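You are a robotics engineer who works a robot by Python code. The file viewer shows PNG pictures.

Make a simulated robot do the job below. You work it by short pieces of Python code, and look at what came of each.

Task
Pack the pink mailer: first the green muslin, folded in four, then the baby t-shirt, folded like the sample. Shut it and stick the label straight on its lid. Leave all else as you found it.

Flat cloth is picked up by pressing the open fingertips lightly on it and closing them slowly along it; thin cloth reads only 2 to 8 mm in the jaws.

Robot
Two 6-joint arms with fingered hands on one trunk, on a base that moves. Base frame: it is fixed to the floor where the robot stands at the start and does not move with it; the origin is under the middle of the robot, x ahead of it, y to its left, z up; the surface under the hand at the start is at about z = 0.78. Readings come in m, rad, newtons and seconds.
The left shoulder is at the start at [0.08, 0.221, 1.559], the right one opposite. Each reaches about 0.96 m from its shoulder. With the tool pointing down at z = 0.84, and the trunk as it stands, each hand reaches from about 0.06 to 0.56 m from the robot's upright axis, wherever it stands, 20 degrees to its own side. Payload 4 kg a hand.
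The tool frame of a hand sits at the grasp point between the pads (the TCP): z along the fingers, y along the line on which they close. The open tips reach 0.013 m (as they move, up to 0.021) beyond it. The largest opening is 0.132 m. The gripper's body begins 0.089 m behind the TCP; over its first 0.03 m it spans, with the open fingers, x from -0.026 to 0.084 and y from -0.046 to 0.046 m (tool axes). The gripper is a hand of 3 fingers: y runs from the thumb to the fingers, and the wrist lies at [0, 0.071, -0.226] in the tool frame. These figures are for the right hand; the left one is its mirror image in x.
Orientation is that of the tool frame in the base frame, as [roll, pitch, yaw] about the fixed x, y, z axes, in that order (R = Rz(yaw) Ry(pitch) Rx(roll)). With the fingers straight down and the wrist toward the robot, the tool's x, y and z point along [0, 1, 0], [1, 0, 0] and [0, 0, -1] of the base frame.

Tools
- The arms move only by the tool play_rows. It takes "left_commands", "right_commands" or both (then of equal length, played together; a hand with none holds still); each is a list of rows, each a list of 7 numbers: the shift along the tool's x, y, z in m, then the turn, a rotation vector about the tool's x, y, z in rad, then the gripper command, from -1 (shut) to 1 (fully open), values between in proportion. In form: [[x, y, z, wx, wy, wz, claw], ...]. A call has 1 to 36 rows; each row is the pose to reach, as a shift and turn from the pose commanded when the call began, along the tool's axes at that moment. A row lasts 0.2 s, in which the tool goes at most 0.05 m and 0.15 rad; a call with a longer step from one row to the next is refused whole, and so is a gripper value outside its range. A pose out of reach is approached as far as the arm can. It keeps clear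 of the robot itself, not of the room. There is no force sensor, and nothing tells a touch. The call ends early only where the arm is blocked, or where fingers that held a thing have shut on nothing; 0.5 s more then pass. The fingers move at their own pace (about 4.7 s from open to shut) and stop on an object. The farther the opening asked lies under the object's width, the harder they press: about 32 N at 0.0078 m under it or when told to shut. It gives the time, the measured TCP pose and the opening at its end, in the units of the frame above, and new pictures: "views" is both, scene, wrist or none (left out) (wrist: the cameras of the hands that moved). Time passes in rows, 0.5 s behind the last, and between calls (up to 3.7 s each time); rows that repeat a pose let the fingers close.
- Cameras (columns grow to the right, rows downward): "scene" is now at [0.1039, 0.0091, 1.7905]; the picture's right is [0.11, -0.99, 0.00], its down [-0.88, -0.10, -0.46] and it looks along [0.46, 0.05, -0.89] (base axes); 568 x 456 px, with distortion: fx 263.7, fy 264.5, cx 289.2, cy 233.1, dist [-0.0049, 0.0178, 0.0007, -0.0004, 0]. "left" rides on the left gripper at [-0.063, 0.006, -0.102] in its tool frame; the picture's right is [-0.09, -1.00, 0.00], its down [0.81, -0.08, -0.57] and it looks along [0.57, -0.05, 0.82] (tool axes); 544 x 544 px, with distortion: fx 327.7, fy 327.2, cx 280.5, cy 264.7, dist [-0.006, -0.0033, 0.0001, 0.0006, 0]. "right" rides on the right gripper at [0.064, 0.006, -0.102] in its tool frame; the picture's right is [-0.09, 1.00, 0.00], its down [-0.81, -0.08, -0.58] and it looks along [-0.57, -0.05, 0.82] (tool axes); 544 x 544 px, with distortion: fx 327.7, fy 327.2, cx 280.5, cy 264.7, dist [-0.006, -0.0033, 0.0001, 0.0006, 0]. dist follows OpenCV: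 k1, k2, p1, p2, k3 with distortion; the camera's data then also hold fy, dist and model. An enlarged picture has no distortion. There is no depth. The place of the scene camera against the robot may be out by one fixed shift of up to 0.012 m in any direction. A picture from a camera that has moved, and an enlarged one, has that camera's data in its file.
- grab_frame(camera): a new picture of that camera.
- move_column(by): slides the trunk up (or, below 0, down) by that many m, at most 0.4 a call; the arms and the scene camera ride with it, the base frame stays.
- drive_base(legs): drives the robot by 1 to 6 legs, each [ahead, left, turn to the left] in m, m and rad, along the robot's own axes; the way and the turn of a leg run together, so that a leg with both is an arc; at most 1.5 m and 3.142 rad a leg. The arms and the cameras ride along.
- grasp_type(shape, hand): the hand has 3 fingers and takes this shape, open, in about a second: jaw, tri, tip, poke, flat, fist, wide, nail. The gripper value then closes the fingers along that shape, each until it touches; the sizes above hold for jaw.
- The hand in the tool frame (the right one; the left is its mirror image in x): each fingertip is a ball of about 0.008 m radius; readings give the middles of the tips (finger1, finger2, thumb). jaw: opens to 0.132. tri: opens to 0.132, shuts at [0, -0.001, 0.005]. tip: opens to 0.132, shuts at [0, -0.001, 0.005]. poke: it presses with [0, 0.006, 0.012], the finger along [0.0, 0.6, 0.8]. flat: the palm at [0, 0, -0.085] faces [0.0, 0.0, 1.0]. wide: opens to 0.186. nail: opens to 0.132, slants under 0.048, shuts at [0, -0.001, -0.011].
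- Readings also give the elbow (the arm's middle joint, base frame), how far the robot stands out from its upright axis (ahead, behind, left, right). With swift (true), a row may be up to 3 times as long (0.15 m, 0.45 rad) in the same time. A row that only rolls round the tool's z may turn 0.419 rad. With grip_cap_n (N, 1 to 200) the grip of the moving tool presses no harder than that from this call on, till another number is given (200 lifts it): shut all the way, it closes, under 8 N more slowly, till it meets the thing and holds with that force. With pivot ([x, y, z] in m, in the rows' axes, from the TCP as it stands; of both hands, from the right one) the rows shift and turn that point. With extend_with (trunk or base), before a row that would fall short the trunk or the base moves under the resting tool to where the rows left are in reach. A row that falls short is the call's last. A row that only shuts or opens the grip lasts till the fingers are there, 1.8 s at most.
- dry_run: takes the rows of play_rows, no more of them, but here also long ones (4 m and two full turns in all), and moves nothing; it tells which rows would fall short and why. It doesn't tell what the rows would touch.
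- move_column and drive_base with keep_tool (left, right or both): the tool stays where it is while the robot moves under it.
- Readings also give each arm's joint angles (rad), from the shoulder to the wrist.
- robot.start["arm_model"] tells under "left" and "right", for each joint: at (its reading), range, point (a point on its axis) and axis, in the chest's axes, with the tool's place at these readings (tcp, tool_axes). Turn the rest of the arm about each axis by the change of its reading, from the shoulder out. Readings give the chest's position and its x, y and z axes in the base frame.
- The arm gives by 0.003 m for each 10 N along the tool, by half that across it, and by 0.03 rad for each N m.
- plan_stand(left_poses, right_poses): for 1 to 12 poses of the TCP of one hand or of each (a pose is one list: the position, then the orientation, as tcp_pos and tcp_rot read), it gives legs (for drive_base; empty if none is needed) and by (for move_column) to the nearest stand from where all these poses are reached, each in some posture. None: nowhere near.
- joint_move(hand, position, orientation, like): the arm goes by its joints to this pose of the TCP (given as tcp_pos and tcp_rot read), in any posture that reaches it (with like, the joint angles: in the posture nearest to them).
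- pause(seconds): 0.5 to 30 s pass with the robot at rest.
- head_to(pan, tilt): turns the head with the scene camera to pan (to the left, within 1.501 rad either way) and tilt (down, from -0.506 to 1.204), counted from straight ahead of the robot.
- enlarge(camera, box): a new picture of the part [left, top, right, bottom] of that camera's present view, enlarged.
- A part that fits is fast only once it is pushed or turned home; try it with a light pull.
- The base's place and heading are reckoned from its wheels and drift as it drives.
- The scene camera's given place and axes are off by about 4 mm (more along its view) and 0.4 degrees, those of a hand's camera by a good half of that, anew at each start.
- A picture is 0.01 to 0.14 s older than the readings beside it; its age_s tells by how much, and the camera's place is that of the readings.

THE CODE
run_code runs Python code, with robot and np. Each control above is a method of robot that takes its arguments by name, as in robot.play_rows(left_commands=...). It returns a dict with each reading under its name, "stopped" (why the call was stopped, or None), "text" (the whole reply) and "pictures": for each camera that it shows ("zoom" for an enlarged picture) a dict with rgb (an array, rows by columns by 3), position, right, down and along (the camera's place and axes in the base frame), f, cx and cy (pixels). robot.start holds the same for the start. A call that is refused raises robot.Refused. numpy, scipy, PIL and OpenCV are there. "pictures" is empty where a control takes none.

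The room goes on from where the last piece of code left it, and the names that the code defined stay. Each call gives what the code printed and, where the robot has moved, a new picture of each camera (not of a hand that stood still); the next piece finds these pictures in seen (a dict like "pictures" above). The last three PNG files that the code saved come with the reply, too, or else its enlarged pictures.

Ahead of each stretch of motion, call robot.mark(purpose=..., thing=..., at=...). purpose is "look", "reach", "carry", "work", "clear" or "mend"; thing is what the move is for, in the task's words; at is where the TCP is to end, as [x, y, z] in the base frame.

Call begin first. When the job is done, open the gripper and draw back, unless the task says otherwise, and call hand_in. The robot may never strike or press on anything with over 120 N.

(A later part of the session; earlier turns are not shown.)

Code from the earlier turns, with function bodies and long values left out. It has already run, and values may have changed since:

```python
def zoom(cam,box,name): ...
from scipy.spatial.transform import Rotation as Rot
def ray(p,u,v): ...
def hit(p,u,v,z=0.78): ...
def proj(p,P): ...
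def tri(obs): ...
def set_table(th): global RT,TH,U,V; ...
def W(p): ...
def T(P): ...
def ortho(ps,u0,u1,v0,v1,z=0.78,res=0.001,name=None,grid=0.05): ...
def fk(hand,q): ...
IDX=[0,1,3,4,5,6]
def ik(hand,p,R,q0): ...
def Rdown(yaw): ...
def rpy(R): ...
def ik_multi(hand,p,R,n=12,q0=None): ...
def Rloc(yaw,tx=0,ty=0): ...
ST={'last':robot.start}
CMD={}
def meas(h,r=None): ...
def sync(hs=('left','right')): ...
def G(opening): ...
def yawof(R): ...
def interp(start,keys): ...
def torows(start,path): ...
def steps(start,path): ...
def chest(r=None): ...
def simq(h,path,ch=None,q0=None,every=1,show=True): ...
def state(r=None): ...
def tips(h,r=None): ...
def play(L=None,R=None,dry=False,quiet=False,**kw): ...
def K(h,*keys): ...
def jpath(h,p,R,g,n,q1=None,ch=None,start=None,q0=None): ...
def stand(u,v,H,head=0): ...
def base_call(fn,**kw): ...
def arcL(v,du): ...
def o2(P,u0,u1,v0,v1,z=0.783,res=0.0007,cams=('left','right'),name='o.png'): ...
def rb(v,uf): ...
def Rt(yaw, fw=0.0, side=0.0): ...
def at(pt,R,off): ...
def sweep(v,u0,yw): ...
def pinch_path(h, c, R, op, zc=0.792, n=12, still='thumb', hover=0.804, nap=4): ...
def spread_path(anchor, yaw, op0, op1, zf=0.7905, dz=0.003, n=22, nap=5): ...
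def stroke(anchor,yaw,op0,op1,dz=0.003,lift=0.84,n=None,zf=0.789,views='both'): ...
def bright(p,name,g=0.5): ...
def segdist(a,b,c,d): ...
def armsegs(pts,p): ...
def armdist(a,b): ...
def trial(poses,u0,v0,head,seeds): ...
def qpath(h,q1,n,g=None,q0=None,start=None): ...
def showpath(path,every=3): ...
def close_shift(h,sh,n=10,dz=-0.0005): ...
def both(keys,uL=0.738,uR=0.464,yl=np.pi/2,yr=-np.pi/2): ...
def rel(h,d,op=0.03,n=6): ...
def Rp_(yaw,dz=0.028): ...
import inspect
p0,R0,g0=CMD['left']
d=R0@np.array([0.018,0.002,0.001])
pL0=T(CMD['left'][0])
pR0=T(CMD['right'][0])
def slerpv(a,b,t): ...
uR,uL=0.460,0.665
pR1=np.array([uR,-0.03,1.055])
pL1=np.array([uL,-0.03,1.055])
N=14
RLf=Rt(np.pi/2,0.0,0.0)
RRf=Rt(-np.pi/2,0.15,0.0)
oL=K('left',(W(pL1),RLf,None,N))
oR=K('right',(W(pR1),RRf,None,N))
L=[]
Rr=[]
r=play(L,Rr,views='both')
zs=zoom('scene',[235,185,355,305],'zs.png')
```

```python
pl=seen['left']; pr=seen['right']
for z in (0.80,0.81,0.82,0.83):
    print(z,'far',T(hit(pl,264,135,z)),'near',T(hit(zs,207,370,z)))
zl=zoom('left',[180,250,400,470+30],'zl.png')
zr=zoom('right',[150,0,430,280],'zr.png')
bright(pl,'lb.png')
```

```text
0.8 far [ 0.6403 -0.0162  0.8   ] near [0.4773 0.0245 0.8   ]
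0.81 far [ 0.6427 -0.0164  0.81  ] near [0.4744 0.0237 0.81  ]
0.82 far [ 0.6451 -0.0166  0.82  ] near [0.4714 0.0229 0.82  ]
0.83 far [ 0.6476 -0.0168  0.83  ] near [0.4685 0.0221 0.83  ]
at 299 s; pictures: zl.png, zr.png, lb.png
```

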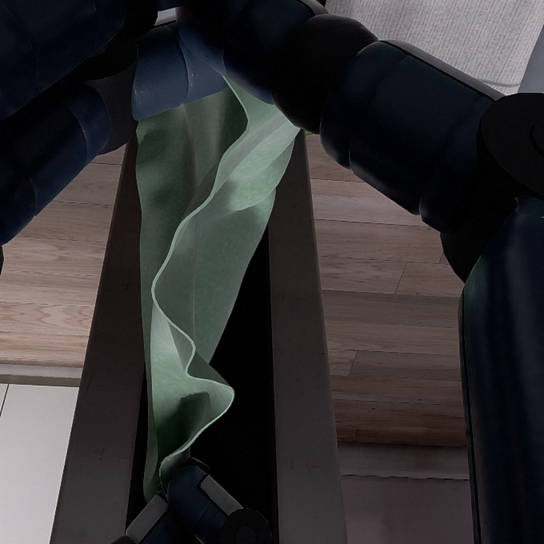

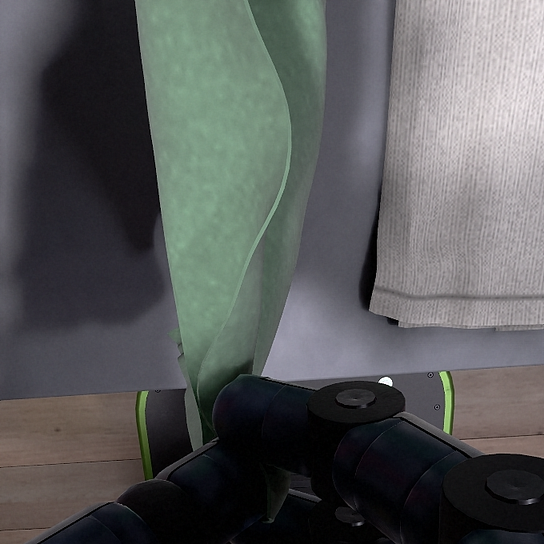

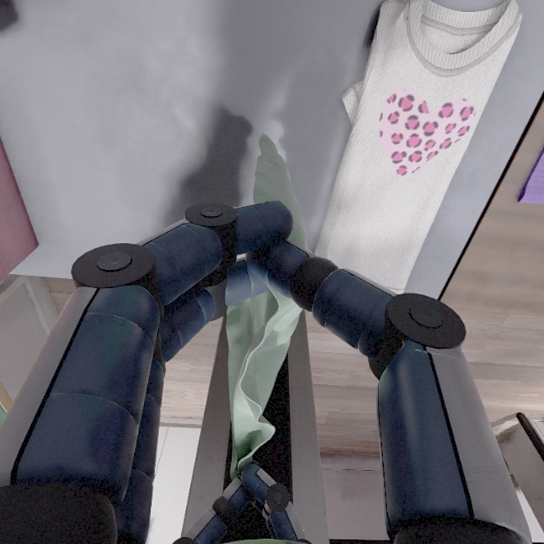

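```python
def both2(keys):
    # keys: (uL,uR,v,z,fwL,fwR,sd,gripL,gripR,n)
    L=K('left',*[(W([k[0],k[2],k[3]]),Rt(np.pi/2,k[4],k[6]),k[7],k[9]) for k in keys])
    R=K('right',*[(W([k[1],k[2],k[3]]),Rt(-np.pi/2,k[5],k[6]),k[8],k[9]) for k in keys])
    return L,R
uL,uR=0.675,0.454
keys=[(uL,uR,-0.06,1.027,0,0.1,0.0,-1,-1,5),
      (uL,uR,-0.01,1.002,0,0.1,0.1,-1,-1,4),
      (uL,uR,0.04,0.977,0,0.05,0.2,-1,-1,4),
      (uL,uR,0.09,0.947,0,0.05,0.33,-1,-1,4),
      (uL,uR,0.13,0.917,0,0.0,0.45,-1,-1,4),
      (uL,uR,0.165,0.887,0,0.0,0.55,-1,-1,4)]
L,Rr=both2(keys)
simq('left',L,every=4); simq('right',Rr,every=4)
r=play(L,Rr,dry=True,quiet=True); print(r['text'][:300])
```

```text
l 3 [-0.27  0.4   1.7   0.68 -1.79  2.13] err 0.0000 elb [0.37 0.11 1.12] wr [0.67 0.02 1.26]
l 7 [-0.25  0.38  1.67  0.62 -1.81  2.07] err 0.0000 elb [0.37 0.12 1.11] wr [0.67 0.03 1.24]
l 11 [-0.19  0.34  1.66  0.53 -1.84  1.98] err 0.0000 elb [0.36 0.13 1.11] wr [0.67 0.06 1.22]
l 15 [-0.15  0.31  1.63  0.41 -1.84  1.88] err 0.0000 elb [0.35 0.14 1.1 ] wr [0.67 0.08 1.19]
l 19 [-0.12  0.29  1.57  0.28 -1.8   1.79] err 0.0000 elb [0.34 0.14 1.1 ] wr [0.67 0.09 1.16]
l 23 [-0.1   0.27  1.49  0.17 -1.74  1.73] err 0.0000 elb [0.33 0.15 1.1 ] wr [0.67 0.1  1.13]
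l 24 [-0.09  0.27  1.47  0.15 -1.72  1.71] err 0.0000 elb [0.33 0.15 1.1 ] wr [0.67 0.11 1.12]
r 3 [-0.59 -0.11  2.36  0.53 -1.73  2.32] err 0.0000 elb [ 0.18 -0.28  1.07] wr [ 0.43 -0.12  1.26]
r 7 [-0.63 -0.13  2.28  0.56 -1.58  2.31] err 0.0000 elb [ 0.18 -0.28  1.07] wr [ 0.43 -0.11  1.23]
r 11 [-0.69 -0.11  2.15  0.62 -1.41  2.32] err 0.0000 elb [ 0.19 -0.28  1.07] wr [ 0.44 -0.08  1.19]
r 15 [-0.74 -0.09  2.    0.71 -1.2   2.26] err 0.0000 elb [ 0.19 -0.28  1.07] wr [ 0.44 -0.06  1.15]
r 19 [-0.77 -0.06  1.83  0.88 -1.03  2.14] err 0.0000 elb [ 0.2  -0.27  1.07] wr [ 0.45 -0.04  1.1 ]
r 23 [-0.8  -0.02  1.65  1.06 -0.89  1.96] err 0.0000 elb [ 0.21 -0.26  1.07] wr [ 0.45 -0.02  1.05]
r 24 [-0.81 -0.01  1.61  1.11 -0.85  1.9 ] err 0.0000 elb [ 0.21 -0.25  1.07] wr [ 0.45 -0.01  1.04]
left 25 steps [0.015 0.033]
right 25 steps [0.015 0.033]
right hand would fall short: row 15, 16, 17, 18, 19, 20, 21, 22, 23, 24, 25 (row 15: the arm would meet the other arm; short by 0.013 m and 0.035 rad; another posture of the arm reaches the last pose; with extend_with the robot looks for a place from which the rows are in reach)
left fingertips at the last pose, as now bent (base frame): [[0.657, -0.26, 0.887], [0.639, -0.244, 0.888], [0.646, -0.255, 0.889]]
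right fingertips at the last pose, as now bent (base frame): [[0.476, -0.133, 0.883], [0.457, -0.119, 0.884], [0.468, -0.125, 0.887]]
right hand would fall short: row 15, 16, 17, 18, 19, 20, 21, 22, 23, 24, 25 (row 15: the arm would meet the other arm; short by 0.013 m and 0.035 rad; another posture of the arm reaches the last pose; with extend_with the robot looks for a place from which the rows are in reach)
left fingertips at t
at 299 s; pictures: scene
```

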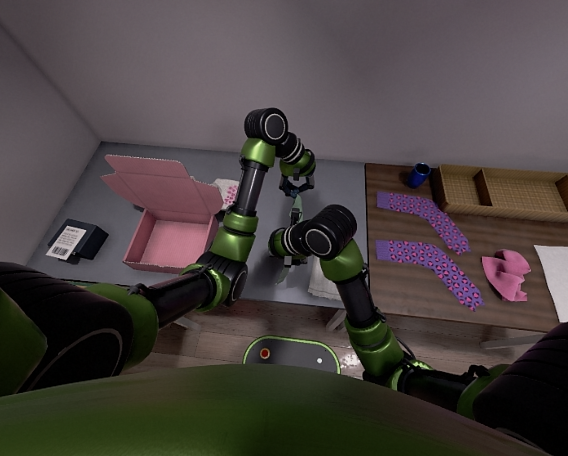

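```python
def shifted(path,du,dv,dz=0):
    d=W([du,dv,0])-W([0,0,0]); d[2]=dz
    return [(p-d,R,g) for p,R,g in path]
keys2=[(uL,uR,0.115,0.895,0,0.0,0.45,-1,-1,3),(uL,uR,0.06,0.865,0,0.0,0.5,-1,-1,3),(uL,uR,0.0,0.805,0,0.0,0.6,-1,-1,3)]
L2,R2=both2([k[:9]+(2,) for k in keys]+keys2)
for dv in (0.09,0.12,0.15):
    Ls,Rs=shifted(L2,0,dv),shifted(R2,0,dv)
    r=play(Ls,Rs,dry=True,quiet=True) if False else None
    import io,contextlib
    with contextlib.redirect_stdout(io.StringIO()):
        r=play(Ls,Rs,dry=True)
    print(dv,r['text'][:260])
    simq('right',Rs,every=6); simq('left',Ls,every=6)
```

```text
0.09 every row is in reach
left fingertips at the last pose, as now bent (base frame): [[0.509, -0.468, 0.805], [0.491, -0.452, 0.806], [0.498, -0.463, 0.807]]
right fingertips at the last pose, as now bent (base frame): [[0.33, -0.342, 0.801], [0.31, -0.328, 0.802
r 5 [-0.44 -0.22  2.23  0.78 -1.52  2.13] err 0.0000 elb [ 0.14 -0.3   1.07] wr [ 0.44 -0.16  1.18]
r 11 [-0.6  -0.16  1.76  1.18 -1.04  1.8 ] err 0.0000 elb [ 0.17 -0.29  1.07] wr [ 0.45 -0.1   1.04]
r 17 [-0.31 -0.27  1.81  1.19 -1.3   1.65] err 0.0000 elb [ 0.13 -0.29  1.08] wr [ 0.45 -0.2   1.03]
r 20 [-0.03 -0.24  1.56  1.31 -1.5   1.32] err 0.0000 elb [ 0.13 -0.28  1.08] wr [ 0.45 -0.28  0.95]
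l 5 [-0.35  0.4   1.56  0.47 -1.74  2.08] err 0.0000 elb [0.37 0.1  1.12] wr [ 0.67 -0.03  1.21]
l 11 [-0.27  0.32  1.39  0.14 -1.67  1.89] err 0.0000 elb [0.35 0.12 1.1 ] wr [0.67 0.02 1.12]
l 17 [-0.44  0.43  1.18  0.18 -1.52  2.04] err 0.0000 elb [0.37 0.08 1.12] wr [ 0.67 -0.08  1.1 ]
l 20 [-0.57  0.68  0.55  0.09 -1.17  2.14] err 0.0000 elb [0.42 0.01 1.18] wr [ 0.67 -0.16  1.03]
0.12 every row is in reach
left fingertips at the last pose, as now bent (base frame): [[0.492, -0.493, 0.805], [0.474, -0.476, 0.806], [0.481, -0.488, 0.807]]
right fingertips at the last pose, as now bent (base frame): [[0.312, -0.367, 0.801], [0.293, -0.352, 0.8
r 5 [-0.34 -0.25  2.25  0.82 -1.58  2.06] err 0.0000 elb [ 0.13 -0.29  1.08] wr [ 0.44 -0.19  1.18]
r 11 [-0.52 -0.2   1.8   1.2  -1.11  1.76] err 0.0000 elb [ 0.15 -0.3   1.07] wr [ 0.45 -0.13  1.04]
r 17 [-0.2  -0.29  1.83  1.2  -1.4   1.61] err 0.0000 elb [ 0.12 -0.29  1.08] wr [ 0.45 -0.23  1.03]
r 20 [ 0.08 -0.24  1.55  1.28 -1.6   1.3 ] err 0.0000 elb [ 0.13 -0.27  1.07] wr [ 0.45 -0.31  0.95]
l 5 [-0.41  0.43  1.51  0.45 -1.7   2.12] err 0.0000 elb [0.37 0.08 1.12] wr [ 0.67 -0.06  1.21]
l 11 [-0.33  0.35  1.35  0.14 -1.65  1.94] err 0.0000 elb [0.35 0.11 1.11] wr [ 0.67 -0.01  1.12]
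l 17 [-0.49  0.48  1.1   0.17 -1.48  2.08] err 0.0000 elb [0.38 0.06 1.13] wr [ 0.67 -0.11  1.1 ]
l 20 [-0.61  0.86  0.21  0.1  -1.    2.16] err 0.0028 elb [ 0.45 -0.02  1.23] wr [ 0.67 -0.19  1.03]
0.15 left hand would fall short: row 21 (row 21: the arm is stretched; short by 0.019 m and 0.017 rad; no clear posture reaches the last pose from here; it does with the base 0.2 m ahead and 0.0 to the left; with extend_with the robot looks for a place from which t
r 5 [-0.23 -0.28  2.27  0.86 -1.65  1.99] err 0.0000 elb [ 0.12 -0.29  1.08] wr [ 0.44 -0.22  1.18]
r 11 [-0.43 -0.24  1.83  1.22 -1.2   1.72] err 0.0000 elb [ 0.14 -0.3   1.07] wr [ 0.45 -0.16  1.04]
r 17 [-0.09 -0.29  1.83  1.2  -1.5   1.56] err 0.0000 elb [ 0.11 -0.28  1.08] wr [ 0.45 -0.26  1.03]
r 20 [ 0.19 -0.23  1.54  1.25 -1.7   1.26] err 0.0000 elb [ 0.14 -0.27  1.07] wr [ 0.45 -0.34  0.95]
l 5 [-0.46  0.47  1.45  0.44 -1.66  2.15] err 0.0000 elb [0.38 0.07 1.13] wr [ 0.67 -0.09  1.21]
l 11 [-0.38  0.38  1.3   0.14 -1.63  1.99] err 0.0000 elb [0.36 0.09 1.11] wr [ 0.67 -0.04  1.12]
l 17 [-0.54  0.53  1.01  0.17 -1.44  2.12] err 0.0000 elb [0.39 0.05 1.14] wr [ 0.67 -0.14  1.1 ]
l 20 [-0.65  0.86  0.21  0.1  -0.97  2.18] err 0.0131 elb [ 0.44 -0.03  1.23] wr [ 0.66 -0.21  1.04]
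at 299 s; pictures: scene
```

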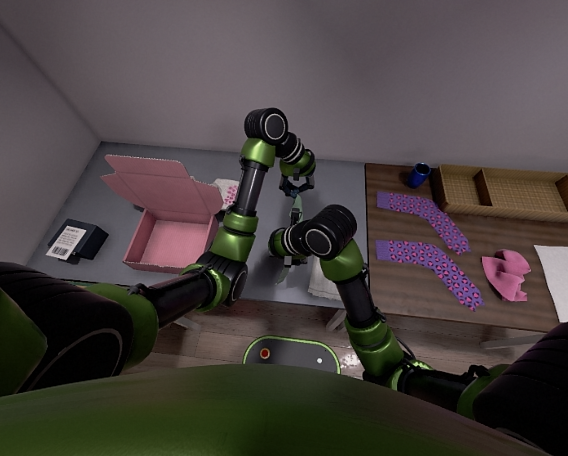

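```python
robot.mark(purpose='work',thing='green muslin (first fold)',at=list(W([uL,0.165,0.887])))
r=base_call(robot.drive_base,legs=[[0.012,0.092,0.0]],keep_tool='both')
def dry(L=None,R=None,n=300):
    with contextlib.redirect_stdout(io.StringIO()):
        r=play(L,R,dry=True)
    ok='fall short' not in r['text']
    print('dry ok' if ok else r['text'][:n]); return ok
sync()
L,Rr=both2(keys)
if dry(L,Rr):
    r=play(L,Rr,views='both')
    o2(seen if False else r['pictures'],0.38,0.76,-0.14,0.24)
```

```text
t 301.6 stopped None base [0.1269, -0.0384, -0.643] chestz 1.4482
left T [ 0.6649 -0.0303  1.055 ] err [0. 0. 0.] rerr 0.000 yaw 1.57 z [-0. -0. -1.] open 0.0047 q [-0.42  0.43  1.72  0.63 -1.76  2.27]
right T [ 0.4597 -0.0296  1.0549] err [0. 0. 0.] rerr 0.000 yaw -1.57 z [ 0.16  0.   -0.99] open 0.0 q [-0.39 -0.21  2.53  0.62 -1.84  2.19]
dry ok
t 307.2 stopped None base [0.1268, -0.0385, -0.643] chestz 1.4482
left T [0.675  0.1659 0.886 ] err [ 0.      0.0009 -0.001 ] rerr 0.006 yaw 1.57 z [-0.    0.52 -0.86] open 0.0047 q [-0.28  0.27  1.46  0.15 -1.68  1.91]
right T [0.454  0.1653 0.8865] err [ 0.      0.0003 -0.0005] rerr 0.006 yaw -1.57 z [-0.    0.52 -0.86] open 0.0 q [-0.63 -0.21  1.8   1.17 -1.01  1.82]
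at 307 s; pictures: scene, right, left, o.png
```

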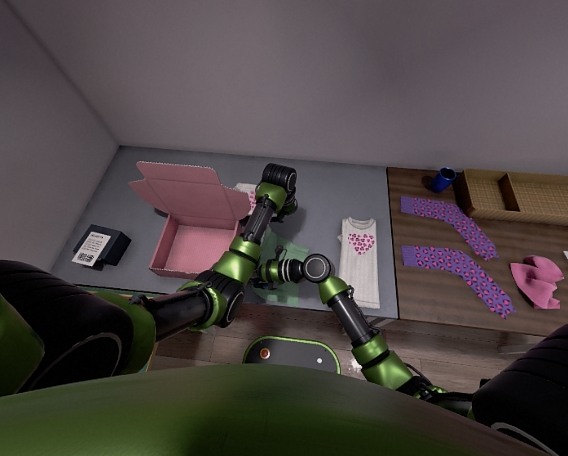

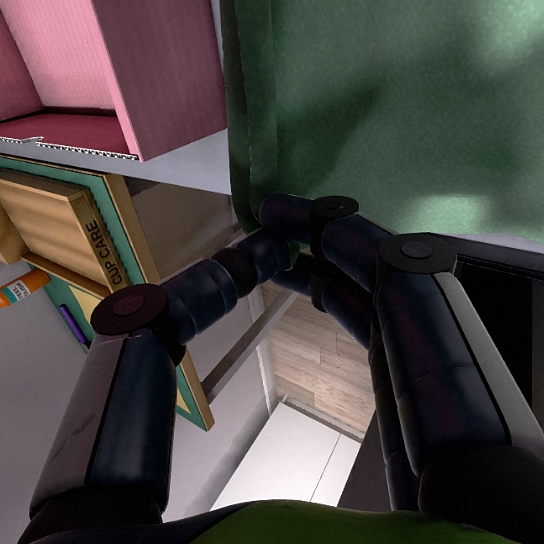

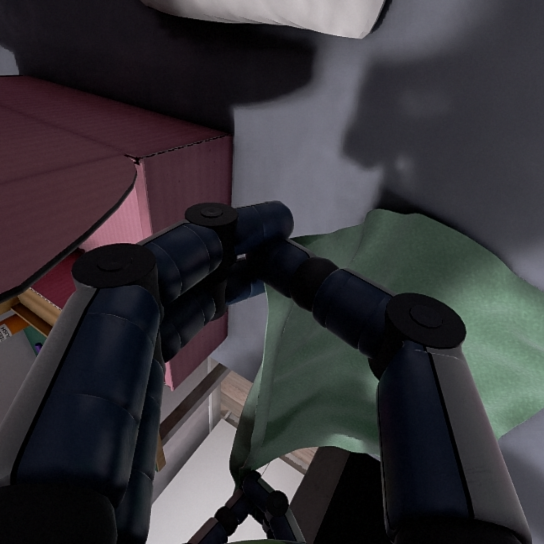

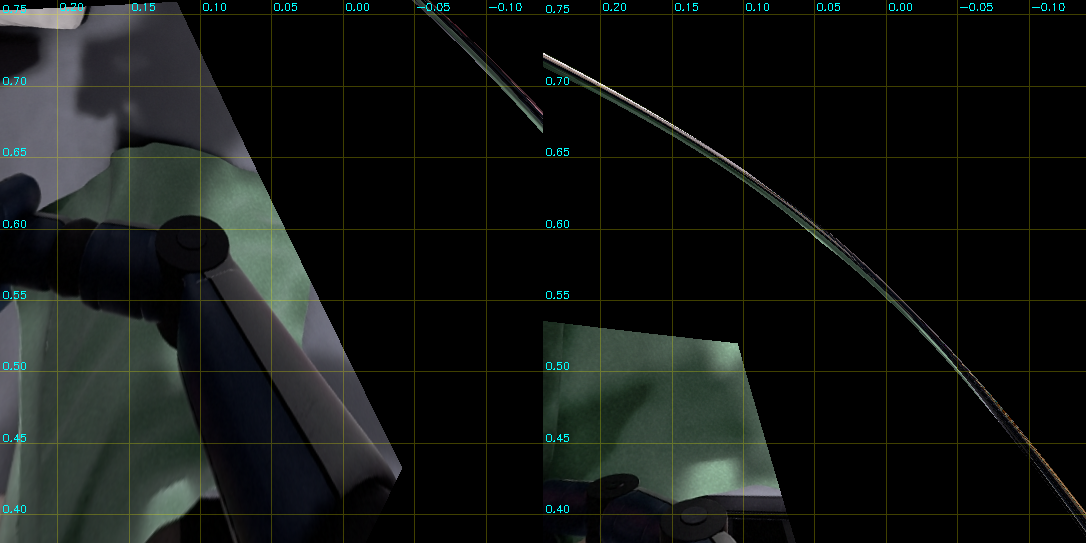

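```python
zs=zoom('scene',[235,215,345,325],'zs.png')
ortho([zs],0.38,0.76,-0.14,0.24,z=0.783,res=0.0006,name='o.png')
```

```text
at 307 s; pictures: zs.png, o.png
```

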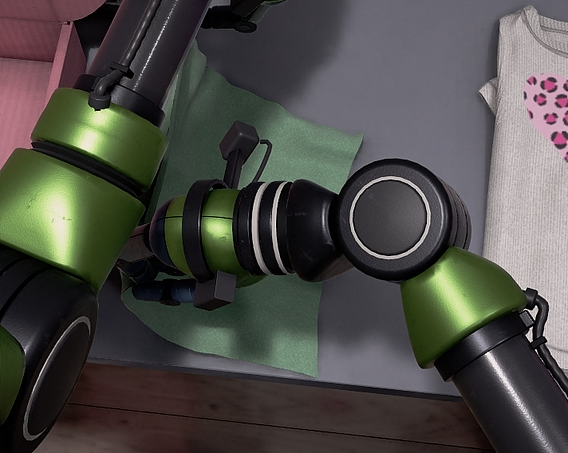

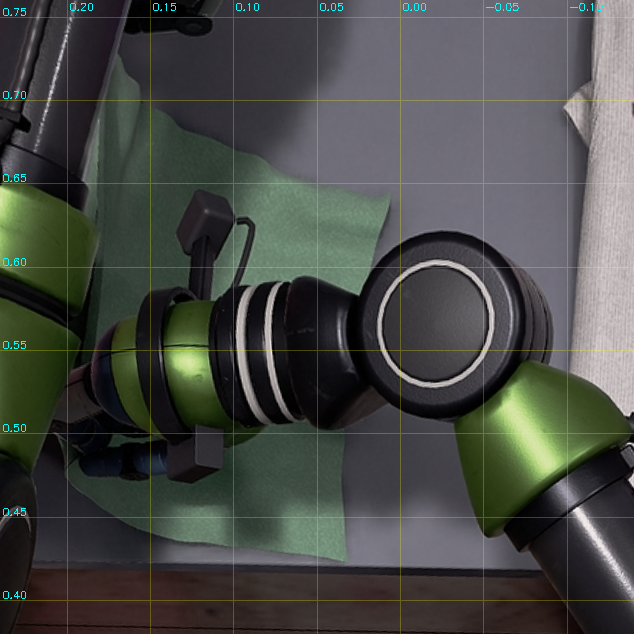

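```python
def hk(h,keys):
    # keys: (u,v,z,yaw,fw,sd,grip,n)
    return K(h,*[(W([k[0],k[1],k[2]]),Rt(k[3],k[4],k[5]),k[6],k[7]) for k in keys])
y=np.pi/2
L=hk('left',[(0.663,0.125,0.895,y-0.04,0.02,0.55,-1,4),(0.651,0.078,0.872,y-0.08,0.04,0.55,-1,4),(0.642,0.045,0.840,y-0.11,0.06,0.55,-1,4),(0.639,0.033,0.825,y-0.12,0.07,0.55,-1,3)])
Rr=hk('right',[(0.443,0.135,0.893,-y-0.04,0.02,0.55,-1,4),(0.432,0.098,0.868,-y-0.08,0.04,0.55,-1,4),(0.424,0.070,0.838,-y-0.11,0.06,0.55,-1,4),(0.421,0.059,0.825,-y-0.12,0.07,0.55,-1,3)])
if dry(L,Rr):
    r=play(L,Rr,views='both')
    zs=zoom('scene',[245,215,355,325],'zs.png')
    ortho([zs],0.38,0.76,-0.14,0.24,z=0.783,res=0.0006,name='o1.png')
    o2(r['pictures'],0.38,0.72,-0.06,0.2,res=0.0006)
```

```text
dry ok
t 311.6 stopped None base [0.1268, -0.0385, -0.643] chestz 1.4482
left T [0.639  0.0336 0.8251] err [0.     0.0006 0.0001] rerr 0.005 yaw 1.43 z [ 0.07  0.52 -0.85] open 0.004 q [-0.56  0.34  1.18  0.13 -1.46  2.02]
right T [0.4211 0.0601 0.8253] err [0.0001 0.0011 0.0003] rerr 0.003 yaw -1.71 z [ 0.07  0.52 -0.85] open 0.0 q [-0.36 -0.43  1.78  1.32 -1.06  1.5 ]
at 312 s; pictures: scene, right, left, zs.png, o1.png, o.png
```

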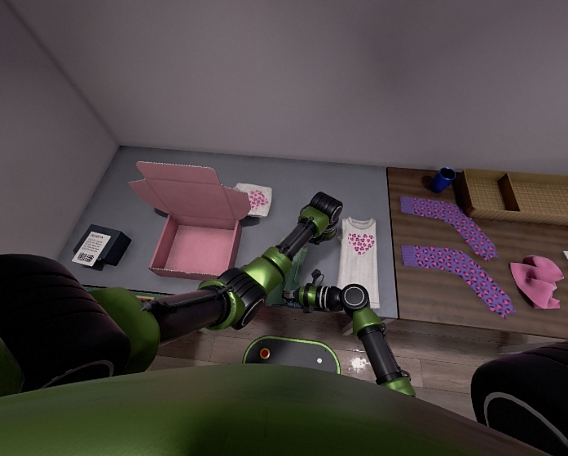

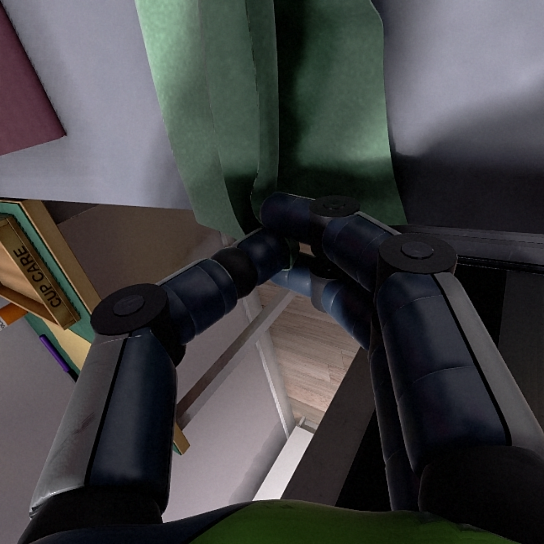

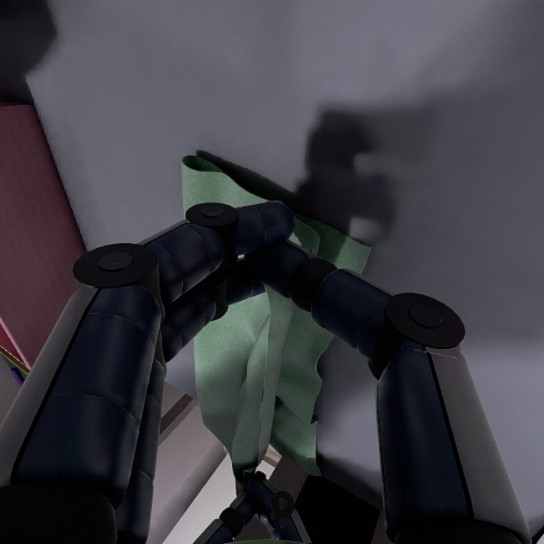

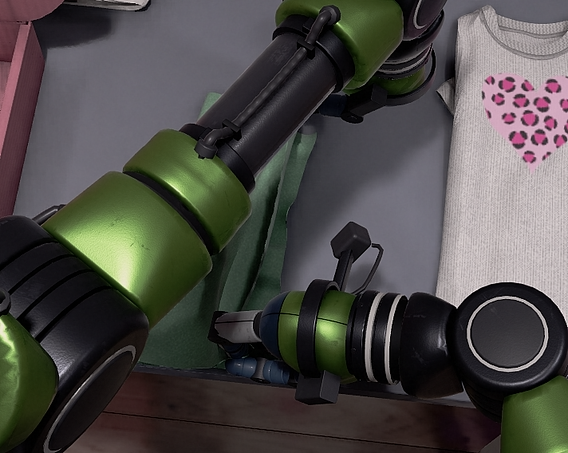

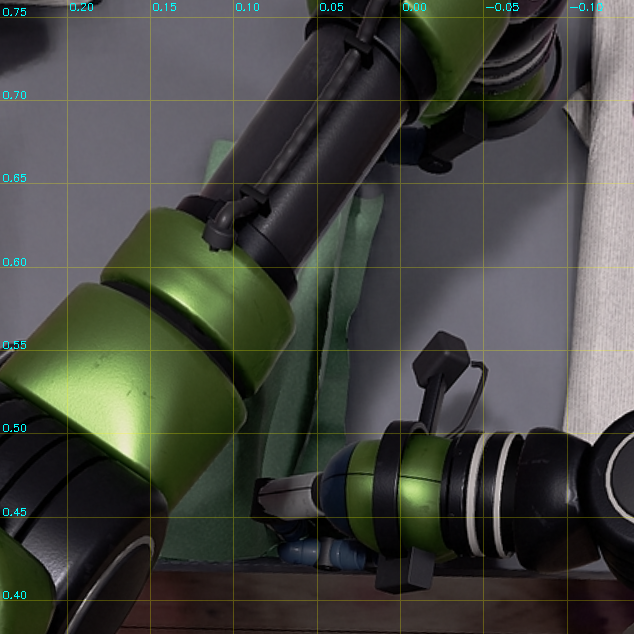

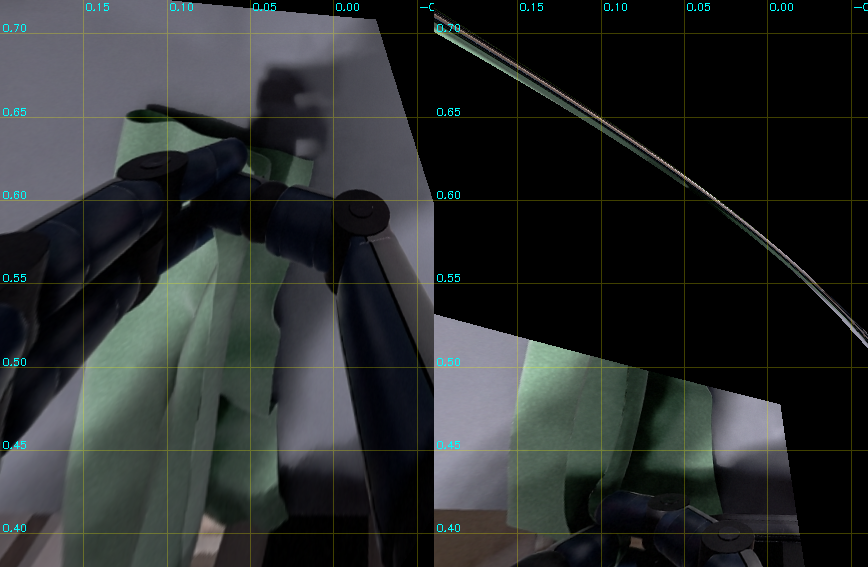

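```python
zl=zoom('left',[160,130,400,370],'zl.png'); bright(zl,'zl.png',0.6)
zl2=zoom('left',[150,290,390,530],'zl2.png'); bright(zl2,'zl2.png',0.6)
zr=zoom('right',[120,0,440,320],'zr.png'); bright(zr,'zr.png',0.6)
```

```text
at 312 s; pictures: zl.png, zl2.png, zr.png
```

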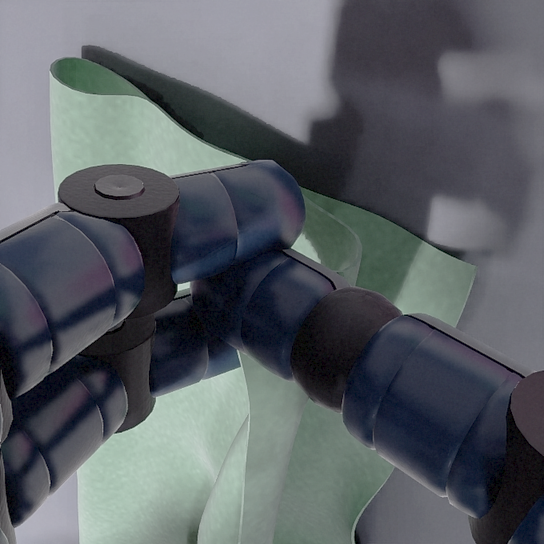

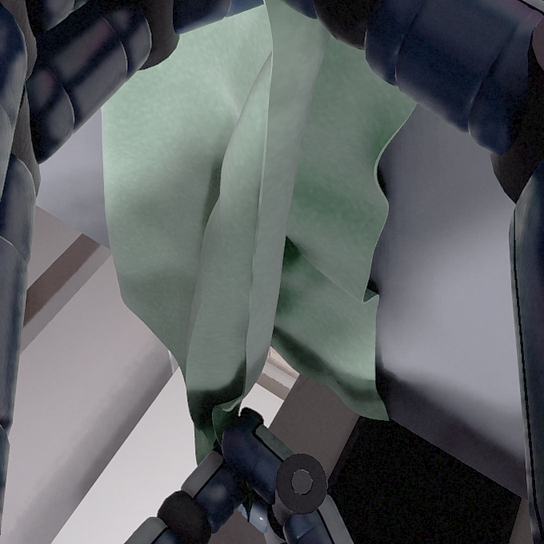

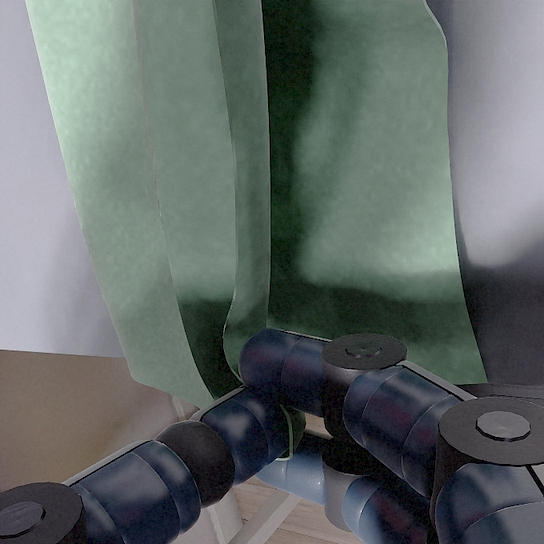

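```python
L=hk('left',[(0.630,0.016,0.809,y-0.12,0.05,0.68,-1,5),(0.629,0.012,0.807,y-0.12,0.05,0.70,-1,2),
             (0.629,0.006,0.812,y-0.12,0.05,0.70,G(0.03),5),(0.629,-0.02,0.822,y-0.12,0.05,0.68,G(0.036),4),(0.635,-0.045,0.87,y-0.08,0.05,0.5,G(0.04),4),(0.65,-0.02,0.95,y,0.05,0.25,G(0.04),4)])
Rr=hk('right',[(0.420,0.040,0.809,-y-0.12,0.05,0.68,-1,5),(0.420,0.036,0.807,-y-0.12,0.05,0.70,-1,2),
             (0.420,0.030,0.812,-y-0.12,0.05,0.70,G(0.03),5),(0.418,0.004,0.822,-y-0.12,0.05,0.68,G(0.036),4),(0.42,-0.03,0.87,-y-0.08,0.05,0.5,G(0.04),4),(0.44,-0.09,0.95,-y,0.1,0.3,G(0.04),4)])
if dry(L,Rr):
    robot.mark(purpose='work',thing='green muslin (first fold)',at=list(L[6][0]))
    r=play(L[:7],Rr[:7],quiet=True)
    robot.mark(purpose='clear',thing='green muslin',at=list(L[-1][0]))
    r=play(L[7:],Rr[7:],views='both')
    zs=zoom('scene',[245,215,355,325],'zs.png')
    ortho([zs],0.38,0.76,-0.14,0.24,z=0.783,res=0.0006,name='o1.png')
    o2(r['pictures'],0.38,0.72,-0.06,0.2,res=0.0006,cams=('left',))
```

```text
dry ok
t 317.3 stopped None base [0.1268, -0.0385, -0.643] chestz 1.4482
left T [ 0.6495 -0.0183  0.9504] err [-0.0005  0.0017  0.0004] rerr 0.005 yaw 1.57 z [ 0.05  0.25 -0.97] open 0.0387 q [-0.53  0.35  1.57  0.36 -1.63  2.17]
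right T [ 0.4402 -0.0891  0.9506] err [0.0002 0.0009 0.0006] rerr 0.007 yaw -1.57 z [ 0.1   0.29 -0.95] open 0.0381 q [ 0.15 -0.44  2.27  1.03 -1.78  1.64]
at 317 s; pictures: scene, right, left, zs.png, o1.png, o.png
```

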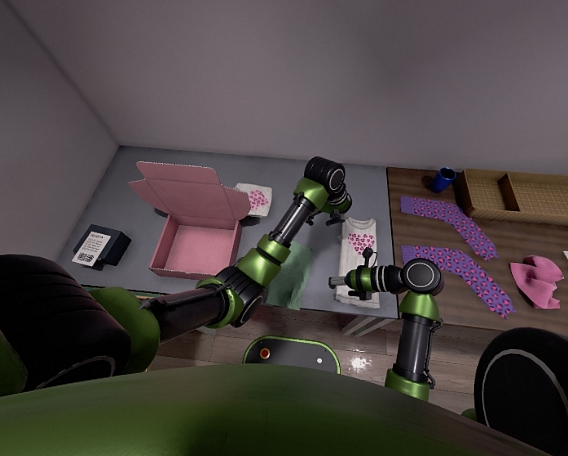

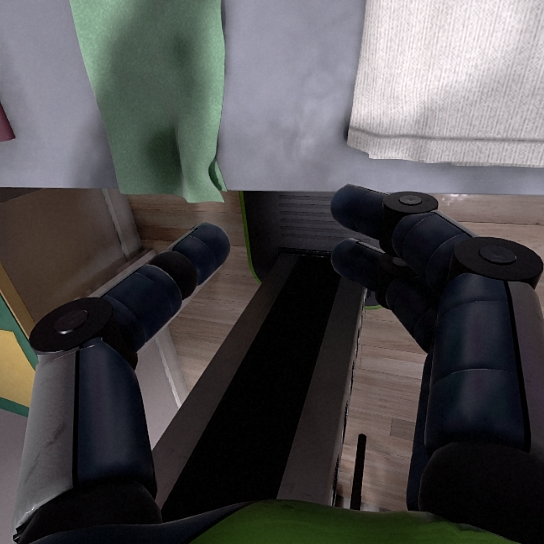

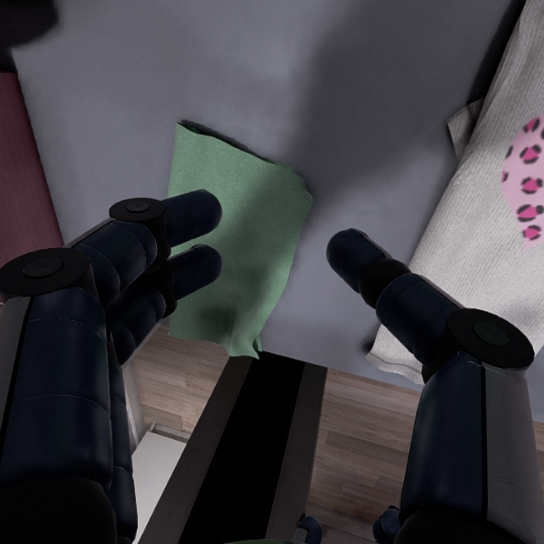

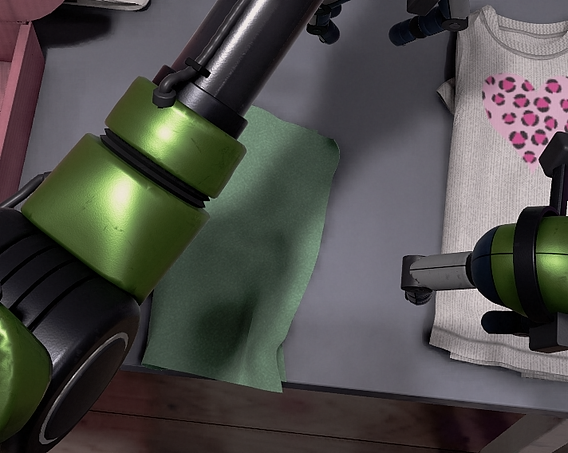

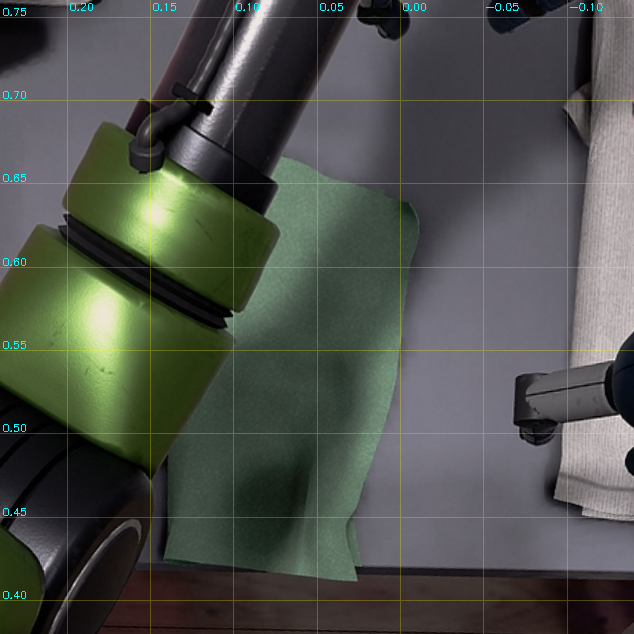

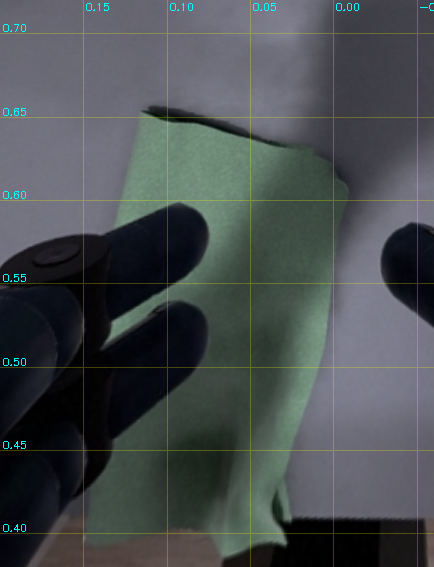

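```python
am=robot.start['arm_model']
for h in ('left','right'):
    js=am[h]
    print(h, type(js))
    try:
        for j in (js['joints'] if isinstance(js,dict) and 'joints' in js else js): print('  ',j)
    except Exception as e: print(js)
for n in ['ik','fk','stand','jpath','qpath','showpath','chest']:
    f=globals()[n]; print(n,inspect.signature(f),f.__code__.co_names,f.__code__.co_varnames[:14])
print([k for k in ST['last'].keys()])
```

```text
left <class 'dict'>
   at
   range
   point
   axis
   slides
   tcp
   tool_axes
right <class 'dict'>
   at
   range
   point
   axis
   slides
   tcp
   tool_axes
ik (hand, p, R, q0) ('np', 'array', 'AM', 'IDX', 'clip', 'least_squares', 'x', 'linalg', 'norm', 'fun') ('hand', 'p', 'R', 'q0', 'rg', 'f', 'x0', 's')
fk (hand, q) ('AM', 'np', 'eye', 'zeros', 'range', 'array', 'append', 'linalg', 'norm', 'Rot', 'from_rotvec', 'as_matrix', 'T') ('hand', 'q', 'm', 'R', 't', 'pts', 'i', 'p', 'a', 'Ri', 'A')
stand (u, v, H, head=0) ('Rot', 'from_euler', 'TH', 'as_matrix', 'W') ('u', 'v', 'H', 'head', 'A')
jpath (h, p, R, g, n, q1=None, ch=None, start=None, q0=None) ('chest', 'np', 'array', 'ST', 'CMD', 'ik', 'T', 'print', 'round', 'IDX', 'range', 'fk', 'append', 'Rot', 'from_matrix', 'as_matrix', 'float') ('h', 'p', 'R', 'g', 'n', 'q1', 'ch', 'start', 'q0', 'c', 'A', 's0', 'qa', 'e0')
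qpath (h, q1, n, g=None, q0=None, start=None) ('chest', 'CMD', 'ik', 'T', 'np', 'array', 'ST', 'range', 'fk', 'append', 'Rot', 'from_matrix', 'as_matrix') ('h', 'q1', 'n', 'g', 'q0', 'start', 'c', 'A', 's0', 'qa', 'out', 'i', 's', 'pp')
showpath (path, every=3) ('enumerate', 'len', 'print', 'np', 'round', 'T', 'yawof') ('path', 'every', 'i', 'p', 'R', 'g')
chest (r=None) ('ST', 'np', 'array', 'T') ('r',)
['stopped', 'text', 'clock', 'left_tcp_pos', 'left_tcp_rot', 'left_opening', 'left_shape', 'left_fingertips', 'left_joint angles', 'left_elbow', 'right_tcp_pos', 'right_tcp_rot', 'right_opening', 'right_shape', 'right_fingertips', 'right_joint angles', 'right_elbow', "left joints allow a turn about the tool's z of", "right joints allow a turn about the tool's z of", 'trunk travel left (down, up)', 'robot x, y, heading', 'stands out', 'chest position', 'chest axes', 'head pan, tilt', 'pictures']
at 317 s; pictures: none, as the robot has not moved
```

```python
for h in ('left','right'):
    print(h, np.round(am[h]['range'],2).tolist(), am[h]['slides'], np.round(am[h]['at'],2))
    print(np.round(am[h]['point'],3).tolist()); print(np.round(am[h]['axis'],2).tolist())
print(IDX)
l=ST['last']
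for k in ["left joints allow a turn about the tool's z of","right joints allow a turn about the tool's z of",'trunk travel left (down, up)','chest position','left_joint angles','right_joint angles']: print(k,l[k])
print(stand(0.13,0.04,1.448)); print(chest())
```

```text
left [[-1.87, 1.87], [-1.15, 2.16], [0.0, 0.0], [0.03, 2.57], [-2.86, 2.86], [-2.01, 2.01], [-3.0, 3.0]] [False, False, False, False, False, False, False] [ 0.69  0.21  0.    1.19 -0.45 -1.94 -0.74]
[[0.076, 0.22, 0.104], [0.076, 0.22, 0.0], [0.095, 0.235, -0.109], [0.167, 0.294, -0.358], [0.246, 0.359, -0.413], [0.423, 0.504, -0.452], [0.378, 0.504, -0.506]]
[[-0.0, -0.0, 1.0], [0.64, -0.77, 0.0], [0.0, 0.0, 0.0], [0.64, -0.77, 0.0], [-0.76, -0.63, 0.17], [0.52, -0.74, -0.43], [0.64, -0.0, 0.77]]
right [[-1.87, 1.87], [-1.15, 2.16], [0.0, 0.0], [0.03, 2.57], [-2.86, 2.86], [-2.01, 2.01], [-3.0, 3.0]] [False, False, False, False, False, False, False] [ 0.08  0.42  0.    0.88 -0.05 -2.   -0.08]
[[0.076, -0.222, 0.104], [0.076, -0.222, 0.0], [0.122, -0.225, -0.102], [0.265, -0.236, -0.326], [0.36, -0.243, -0.391], [0.584, -0.26, -0.452], [0.539, -0.26, -0.506]]
[[0.0, 0.0, -1.0], [-0.08, -1.0, -0.0], [0.0, 0.0, 0.0], [-0.08, -1.0, -0.0], [0.96, -0.07, -0.26], [-0.06, -1.0, 0.05], [-0.64, 0.0, -0.77]]
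[0, 1, 3, 4, 5, 6]
left joints allow a turn about the tool's z of [0.698, -0.873]
right joints allow a turn about the tool's z of [1.222, -0.349]
trunk travel left (down, up) [-0.701, 0.139]
chest position [0.1292, -0.0434, 1.4482]
left_joint angles [-0.527, 0.346, 0.0, 1.567, 0.36, -1.627, 2.173]
right_joint angles [0.15, -0.435, 0.0, 2.271, 1.028, -1.782, 1.635]
(array([ 0.1292, -0.0425,  1.448 ]), array([[ 0.8162,  0.5778,  0.    ],
       [-0.5778,  0.8162, -0.    ],
       [-0.    ,  0.    ,  1.    ]]))
(array([ 0.1292, -0.0434,  1.4482]), array([[ 0.7993,  0.6009,  0.0011],
       [-0.6009,  0.7993, -0.0013],
       [-0.0016,  0.0004,  1.    ]]))
at 317 s; pictures: none, as the robot has not moved
```

```python
def sols(h,p,R,ch,tries=None):
    c,A=ch; out=[]
    rs=np.random.RandomState(0)
    seeds=[np.array([a,0.1,0,1.8,b,c5,d]) for a in (-0.4,) for b in (-1,0,1) for c5 in (-1.5,-0.6,0.6) for d in (-2.7,-1.5,0,1.5,2.7)]
    for s in seeds:
        res=ik(h,A.T@(W(p)-c),A.T@R,s)
        q,e=res[0],res[1]
        if e<0.002 and not any(np.abs(q-o).max()<0.05 for o in out): out.append(q)
    return out
r_=ik('left',*(lambda c,A:(A.T@(CMD['left'][0]-c),A.T@CMD['left'][1]))(*chest()),np.array(ST['last']['left_joint angles']))
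print(r_)
ch=chest()
for h,p,R in [('left',[0.527,0.115,0.795],Rt(3.0,0,-0.08)),('right',[0.515,0.028,0.795],Rt(3.0,0,0.08))]:
    for q in sols(h,p,R,ch): print(h,np.round(q[IDX],2))
for bu in (0.13,0.05):
  ch2=stand(bu,0.25,1.448)
  for h,p,R in [('left',[0.55,0.44,0.81],Rt(3.14,0.4,-0.08)),('right',[0.55,0.35,0.81],Rt(3.14,0.4,0.08))]:
    for q in sols(h,p,R,ch2): print('box',bu,h,np.round(q[IDX],2))
```

```text
(array([-0.5274,  0.3531,  0.    ,  1.5505,  0.357 , -1.618 ,  2.1725]), np.float64(7.60619213270285e-09))
left [-0.41 -0.29  1.8  -0.18 -0.81 -2.74]
right [-0.72 -0.16  1.69 -0.52 -1.05 -2.12]
right [-0.72 -0.16  1.69  2.62  1.05  1.02]
box 0.13 left [-0.08 -0.47  1.83 -0.14 -0.27 -2.9 ]
box 0.13 right [-1.02 -0.03  1.47 -1.09 -0.98 -1.64]
box 0.13 right [-1.02 -0.03  1.47  2.05  0.98  1.5 ]
box 0.05 left [-0.06 -0.27  1.69 -0.05 -0.33 -3.  ]
box 0.05 right [-0.85  0.1   1.31 -1.07 -0.83 -1.72]
box 0.05 right [-0.85  0.1   1.31  2.08  0.83  1.42]
at 317 s; pictures: none, as the robot has not moved
```

```python
def ikq(h,p,R,q0,ch=None):
    c,A=ch or chest()
    q,e=ik(h,A.T@(p-c),A.T@R,np.array(q0)); return q,e
def Ry(yaw,fw=0.0,roll=0.0):
    # closing direction yaw (about pi); fw: fingers swing along -y (away from the robot); roll: fingers swing toward -x(=+v at yaw pi)
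    R=Rdown(yaw); yv=R[:,1]; xv=R[:,0]; zv=R[:,2]
    R1=Rot.from_rotvec(np.cross(zv,-xv)*roll).as_matrix()@R
    return Rot.from_rotvec(np.cross(zv,-yv)*fw).as_matrix()@R1
def test_pair(cu,cv,z,sp,roll,yl,yr,fw,du,dv,dz,verbose=False):
    # (du,dv,dz): imagined move of base/trunk
    ax=np.array([np.sin(0.137),np.cos(0.137),0])
    c=np.array([cu-du,cv-dv,z-dz])
    pl=c+ax*sp/2; pr=c-ax*sp/2
    RL=Ry(yl,fw,-roll); RR=Ry(yr,fw,roll)
    up=np.array([0,0,0.08])
    ql,el=ikq('left',W(pl+up+[0,0.06,0]),RL,[-0.2,0,0,1.8,0,-0.8,2.7])
    qr,er=ikq('right',W(pr+up+[0,-0.12,0]),RR,[-0.7,0,0,1.7,-0.5,-1.0,-2.0])
    L=qpath('left',ql,5,G(0.04)); R=qpath('right',qr,10,G(0.04))
    L=L+[L[-1]]*5
    L+= [(W(pl+up),RL,G(0.04)),(W(pl),RL,G(0.04))]; R+=[(W(pr+up),RR,G(0.04)),(W(pr),RR,G(0.04))]
    ql2,el2=ikq('left',W(pl),RL,ql); qr2,er2=ikq('right',W(pr),RR,qr)
    print('sp',sp,'roll',roll,'yl',yl,'d',du,dv,dz,'qL',np.round(ql2[IDX],2),round(el2,4),'qR',np.round(qr2[IDX],2),round(er2,4))
    return dry(L,R,330)
print(np.round(T(W([0,0,0])+Ry(np.pi,0.3,0.1)[:,2]),2))
for sp,roll in ((0.10,0.0),(0.10,0.1),(0.085,0.1),(0.085,0.18)):
    test_pair(0.521,0.078,0.795,sp,roll,2.85,3.0,0.0,-0.02,-0.10,-0.08)
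```

```text
[ 0.29  0.1  -0.95]
sp 0.1 roll 0.0 yl 2.85 d -0.02 -0.1 -0.08 qL [-0.01 -0.31  2.05  0.19 -1.07  2.85] 0.0 qR [-0.91  0.09  1.65 -0.6  -1.38 -2.11] 0.0
right hand would fall short: row 7, 8, 9, 10, 11, 12 (row 7: joint 6 at its end (1 is at the shoulder); short by 0.01 m and 1.937 rad; the last pose is in reach with the trunk moved by 0.1 m; with extend_with the robot looks for a place from which the rows are in reach)
left fingertips at the last pose, as now bent (base frame):
sp 0.1 roll 0.1 yl 2.85 d -0.02 -0.1 -0.08 qL [ 0.07 -0.29  2.03  0.32 -1.11  2.79] 0.0 qR [-0.89  0.04  1.71 -0.54 -1.3  -2.08] 0.0
right hand would fall short: row 7, 8, 9, 10, 11, 12 (row 7: joint 6 at its end (1 is at the shoulder); short by 0.01 m and 1.937 rad; the last pose is in reach with the trunk moved by 0.1 m; with extend_with the robot looks for a place from which the rows are in reach)
left fingertips at the last pose, as now bent (base frame):
sp 0.085 roll 0.1 yl 2.85 d -0.02 -0.1 -0.08 qL [ 0.05 -0.29  2.03  0.31 -1.1   2.82] 0.0 qR [-0.9   0.06  1.69 -0.55 -1.3  -2.07] 0.0
right hand would fall short: row 7, 8, 9, 10, 11, 12 (row 7: joint 6 at its end (1 is at the shoulder); short by 0.01 m and 1.955 rad; the last pose is in reach with the trunk moved by 0.1 m; with extend_with the robot looks for a place from which the rows are in reach)
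left fingertips at the last pose, as now bent (base frame):
sp 0.085 roll 0.18 yl 2.85 d -0.02 -0.1 -0.08 qL [ 0.11 -0.28  2.01  0.41 -1.14  2.78] 0.0 qR [-0.87  0.02  1.73 -0.51 -1.23 -2.05] 0.0
right hand would fall short: row 7, 8, 9, 10, 11, 12 (row 7: joint 6 at its end (1 is at the shoulder); short by 0.011 m and 1.955 rad; the last pose is in reach with the trunk moved by 0.1 m; with extend_with the robot looks for a place from which the rows are in reach)
left fingertips at the last pose, as now bent (base frame)
at 317 s; pictures: scene
```

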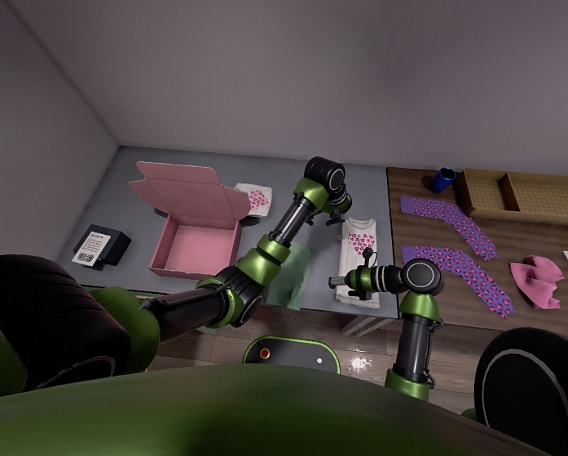

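```python
def rows_unw(h,path):
    p0,R0,_=CMD[h]; out=[]; prev=np.zeros(3)
    for p,R,g in path:
        rv=Rot.from_matrix(R0.T@R).as_rotvec(); n=np.linalg.norm(rv)
        if n>1e-6:
            alt=rv*(1-2*np.pi/n)
            if np.linalg.norm(alt-prev)<np.linalg.norm(rv-prev): rv=alt
        prev=rv
        out.append([float(x) for x in list(R0.T@(p-p0))+list(rv)+[g]])
    return out
def dry(L=None,R=None,n=300):
    kw={}
    m=max(len(L or []),len(R or []))
    step=int(np.ceil(m/36))
    for h,P in (('left',L),('right',R)):
        if P:
            P=list(P)+[P[-1]]*(m-len(P))
            rows=rows_unw(h,P); idx=sorted(set(range(m-1,-1,-step)))
            kw[h+'_commands']=[rows[i] for i in idx]
    r=robot.dry_run(**kw)
    ok='fall short' not in r['text']
    print('dry ok' if ok else ' | '.join(l[:n] for l in r['text'].split('\n') if 'fall short' in l)); return ok
for sp,roll in ((0.10,0.0),(0.10,0.1),(0.085,0.1),(0.085,0.18)):
    test_pair(0.521,0.078,0.795,sp,roll,2.85,3.0,0.0,-0.02,-0.10,-0.08)
```

```text
sp 0.1 roll 0.0 yl 2.85 d -0.02 -0.1 -0.08 qL [-0.01 -0.31  2.05  0.19 -1.07  2.85] 0.0 qR [-0.91  0.09  1.65 -0.6  -1.38 -2.11] 0.0
dry ok
sp 0.1 roll 0.1 yl 2.85 d -0.02 -0.1 -0.08 qL [ 0.07 -0.29  2.03  0.32 -1.11  2.79] 0.0 qR [-0.89  0.04  1.71 -0.54 -1.3  -2.08] 0.0
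dry ok
sp 0.085 roll 0.1 yl 2.85 d -0.02 -0.1 -0.08 qL [ 0.05 -0.29  2.03  0.31 -1.1   2.82] 0.0 qR [-0.9   0.06  1.69 -0.55 -1.3  -2.07] 0.0
dry ok
sp 0.085 roll 0.18 yl 2.85 d -0.02 -0.1 -0.08 qL [ 0.11 -0.28  2.01  0.41 -1.14  2.78] 0.0 qR [-0.87  0.02  1.73 -0.51 -1.23 -2.05] 0.0
dry ok
at 317 s; pictures: scene
```

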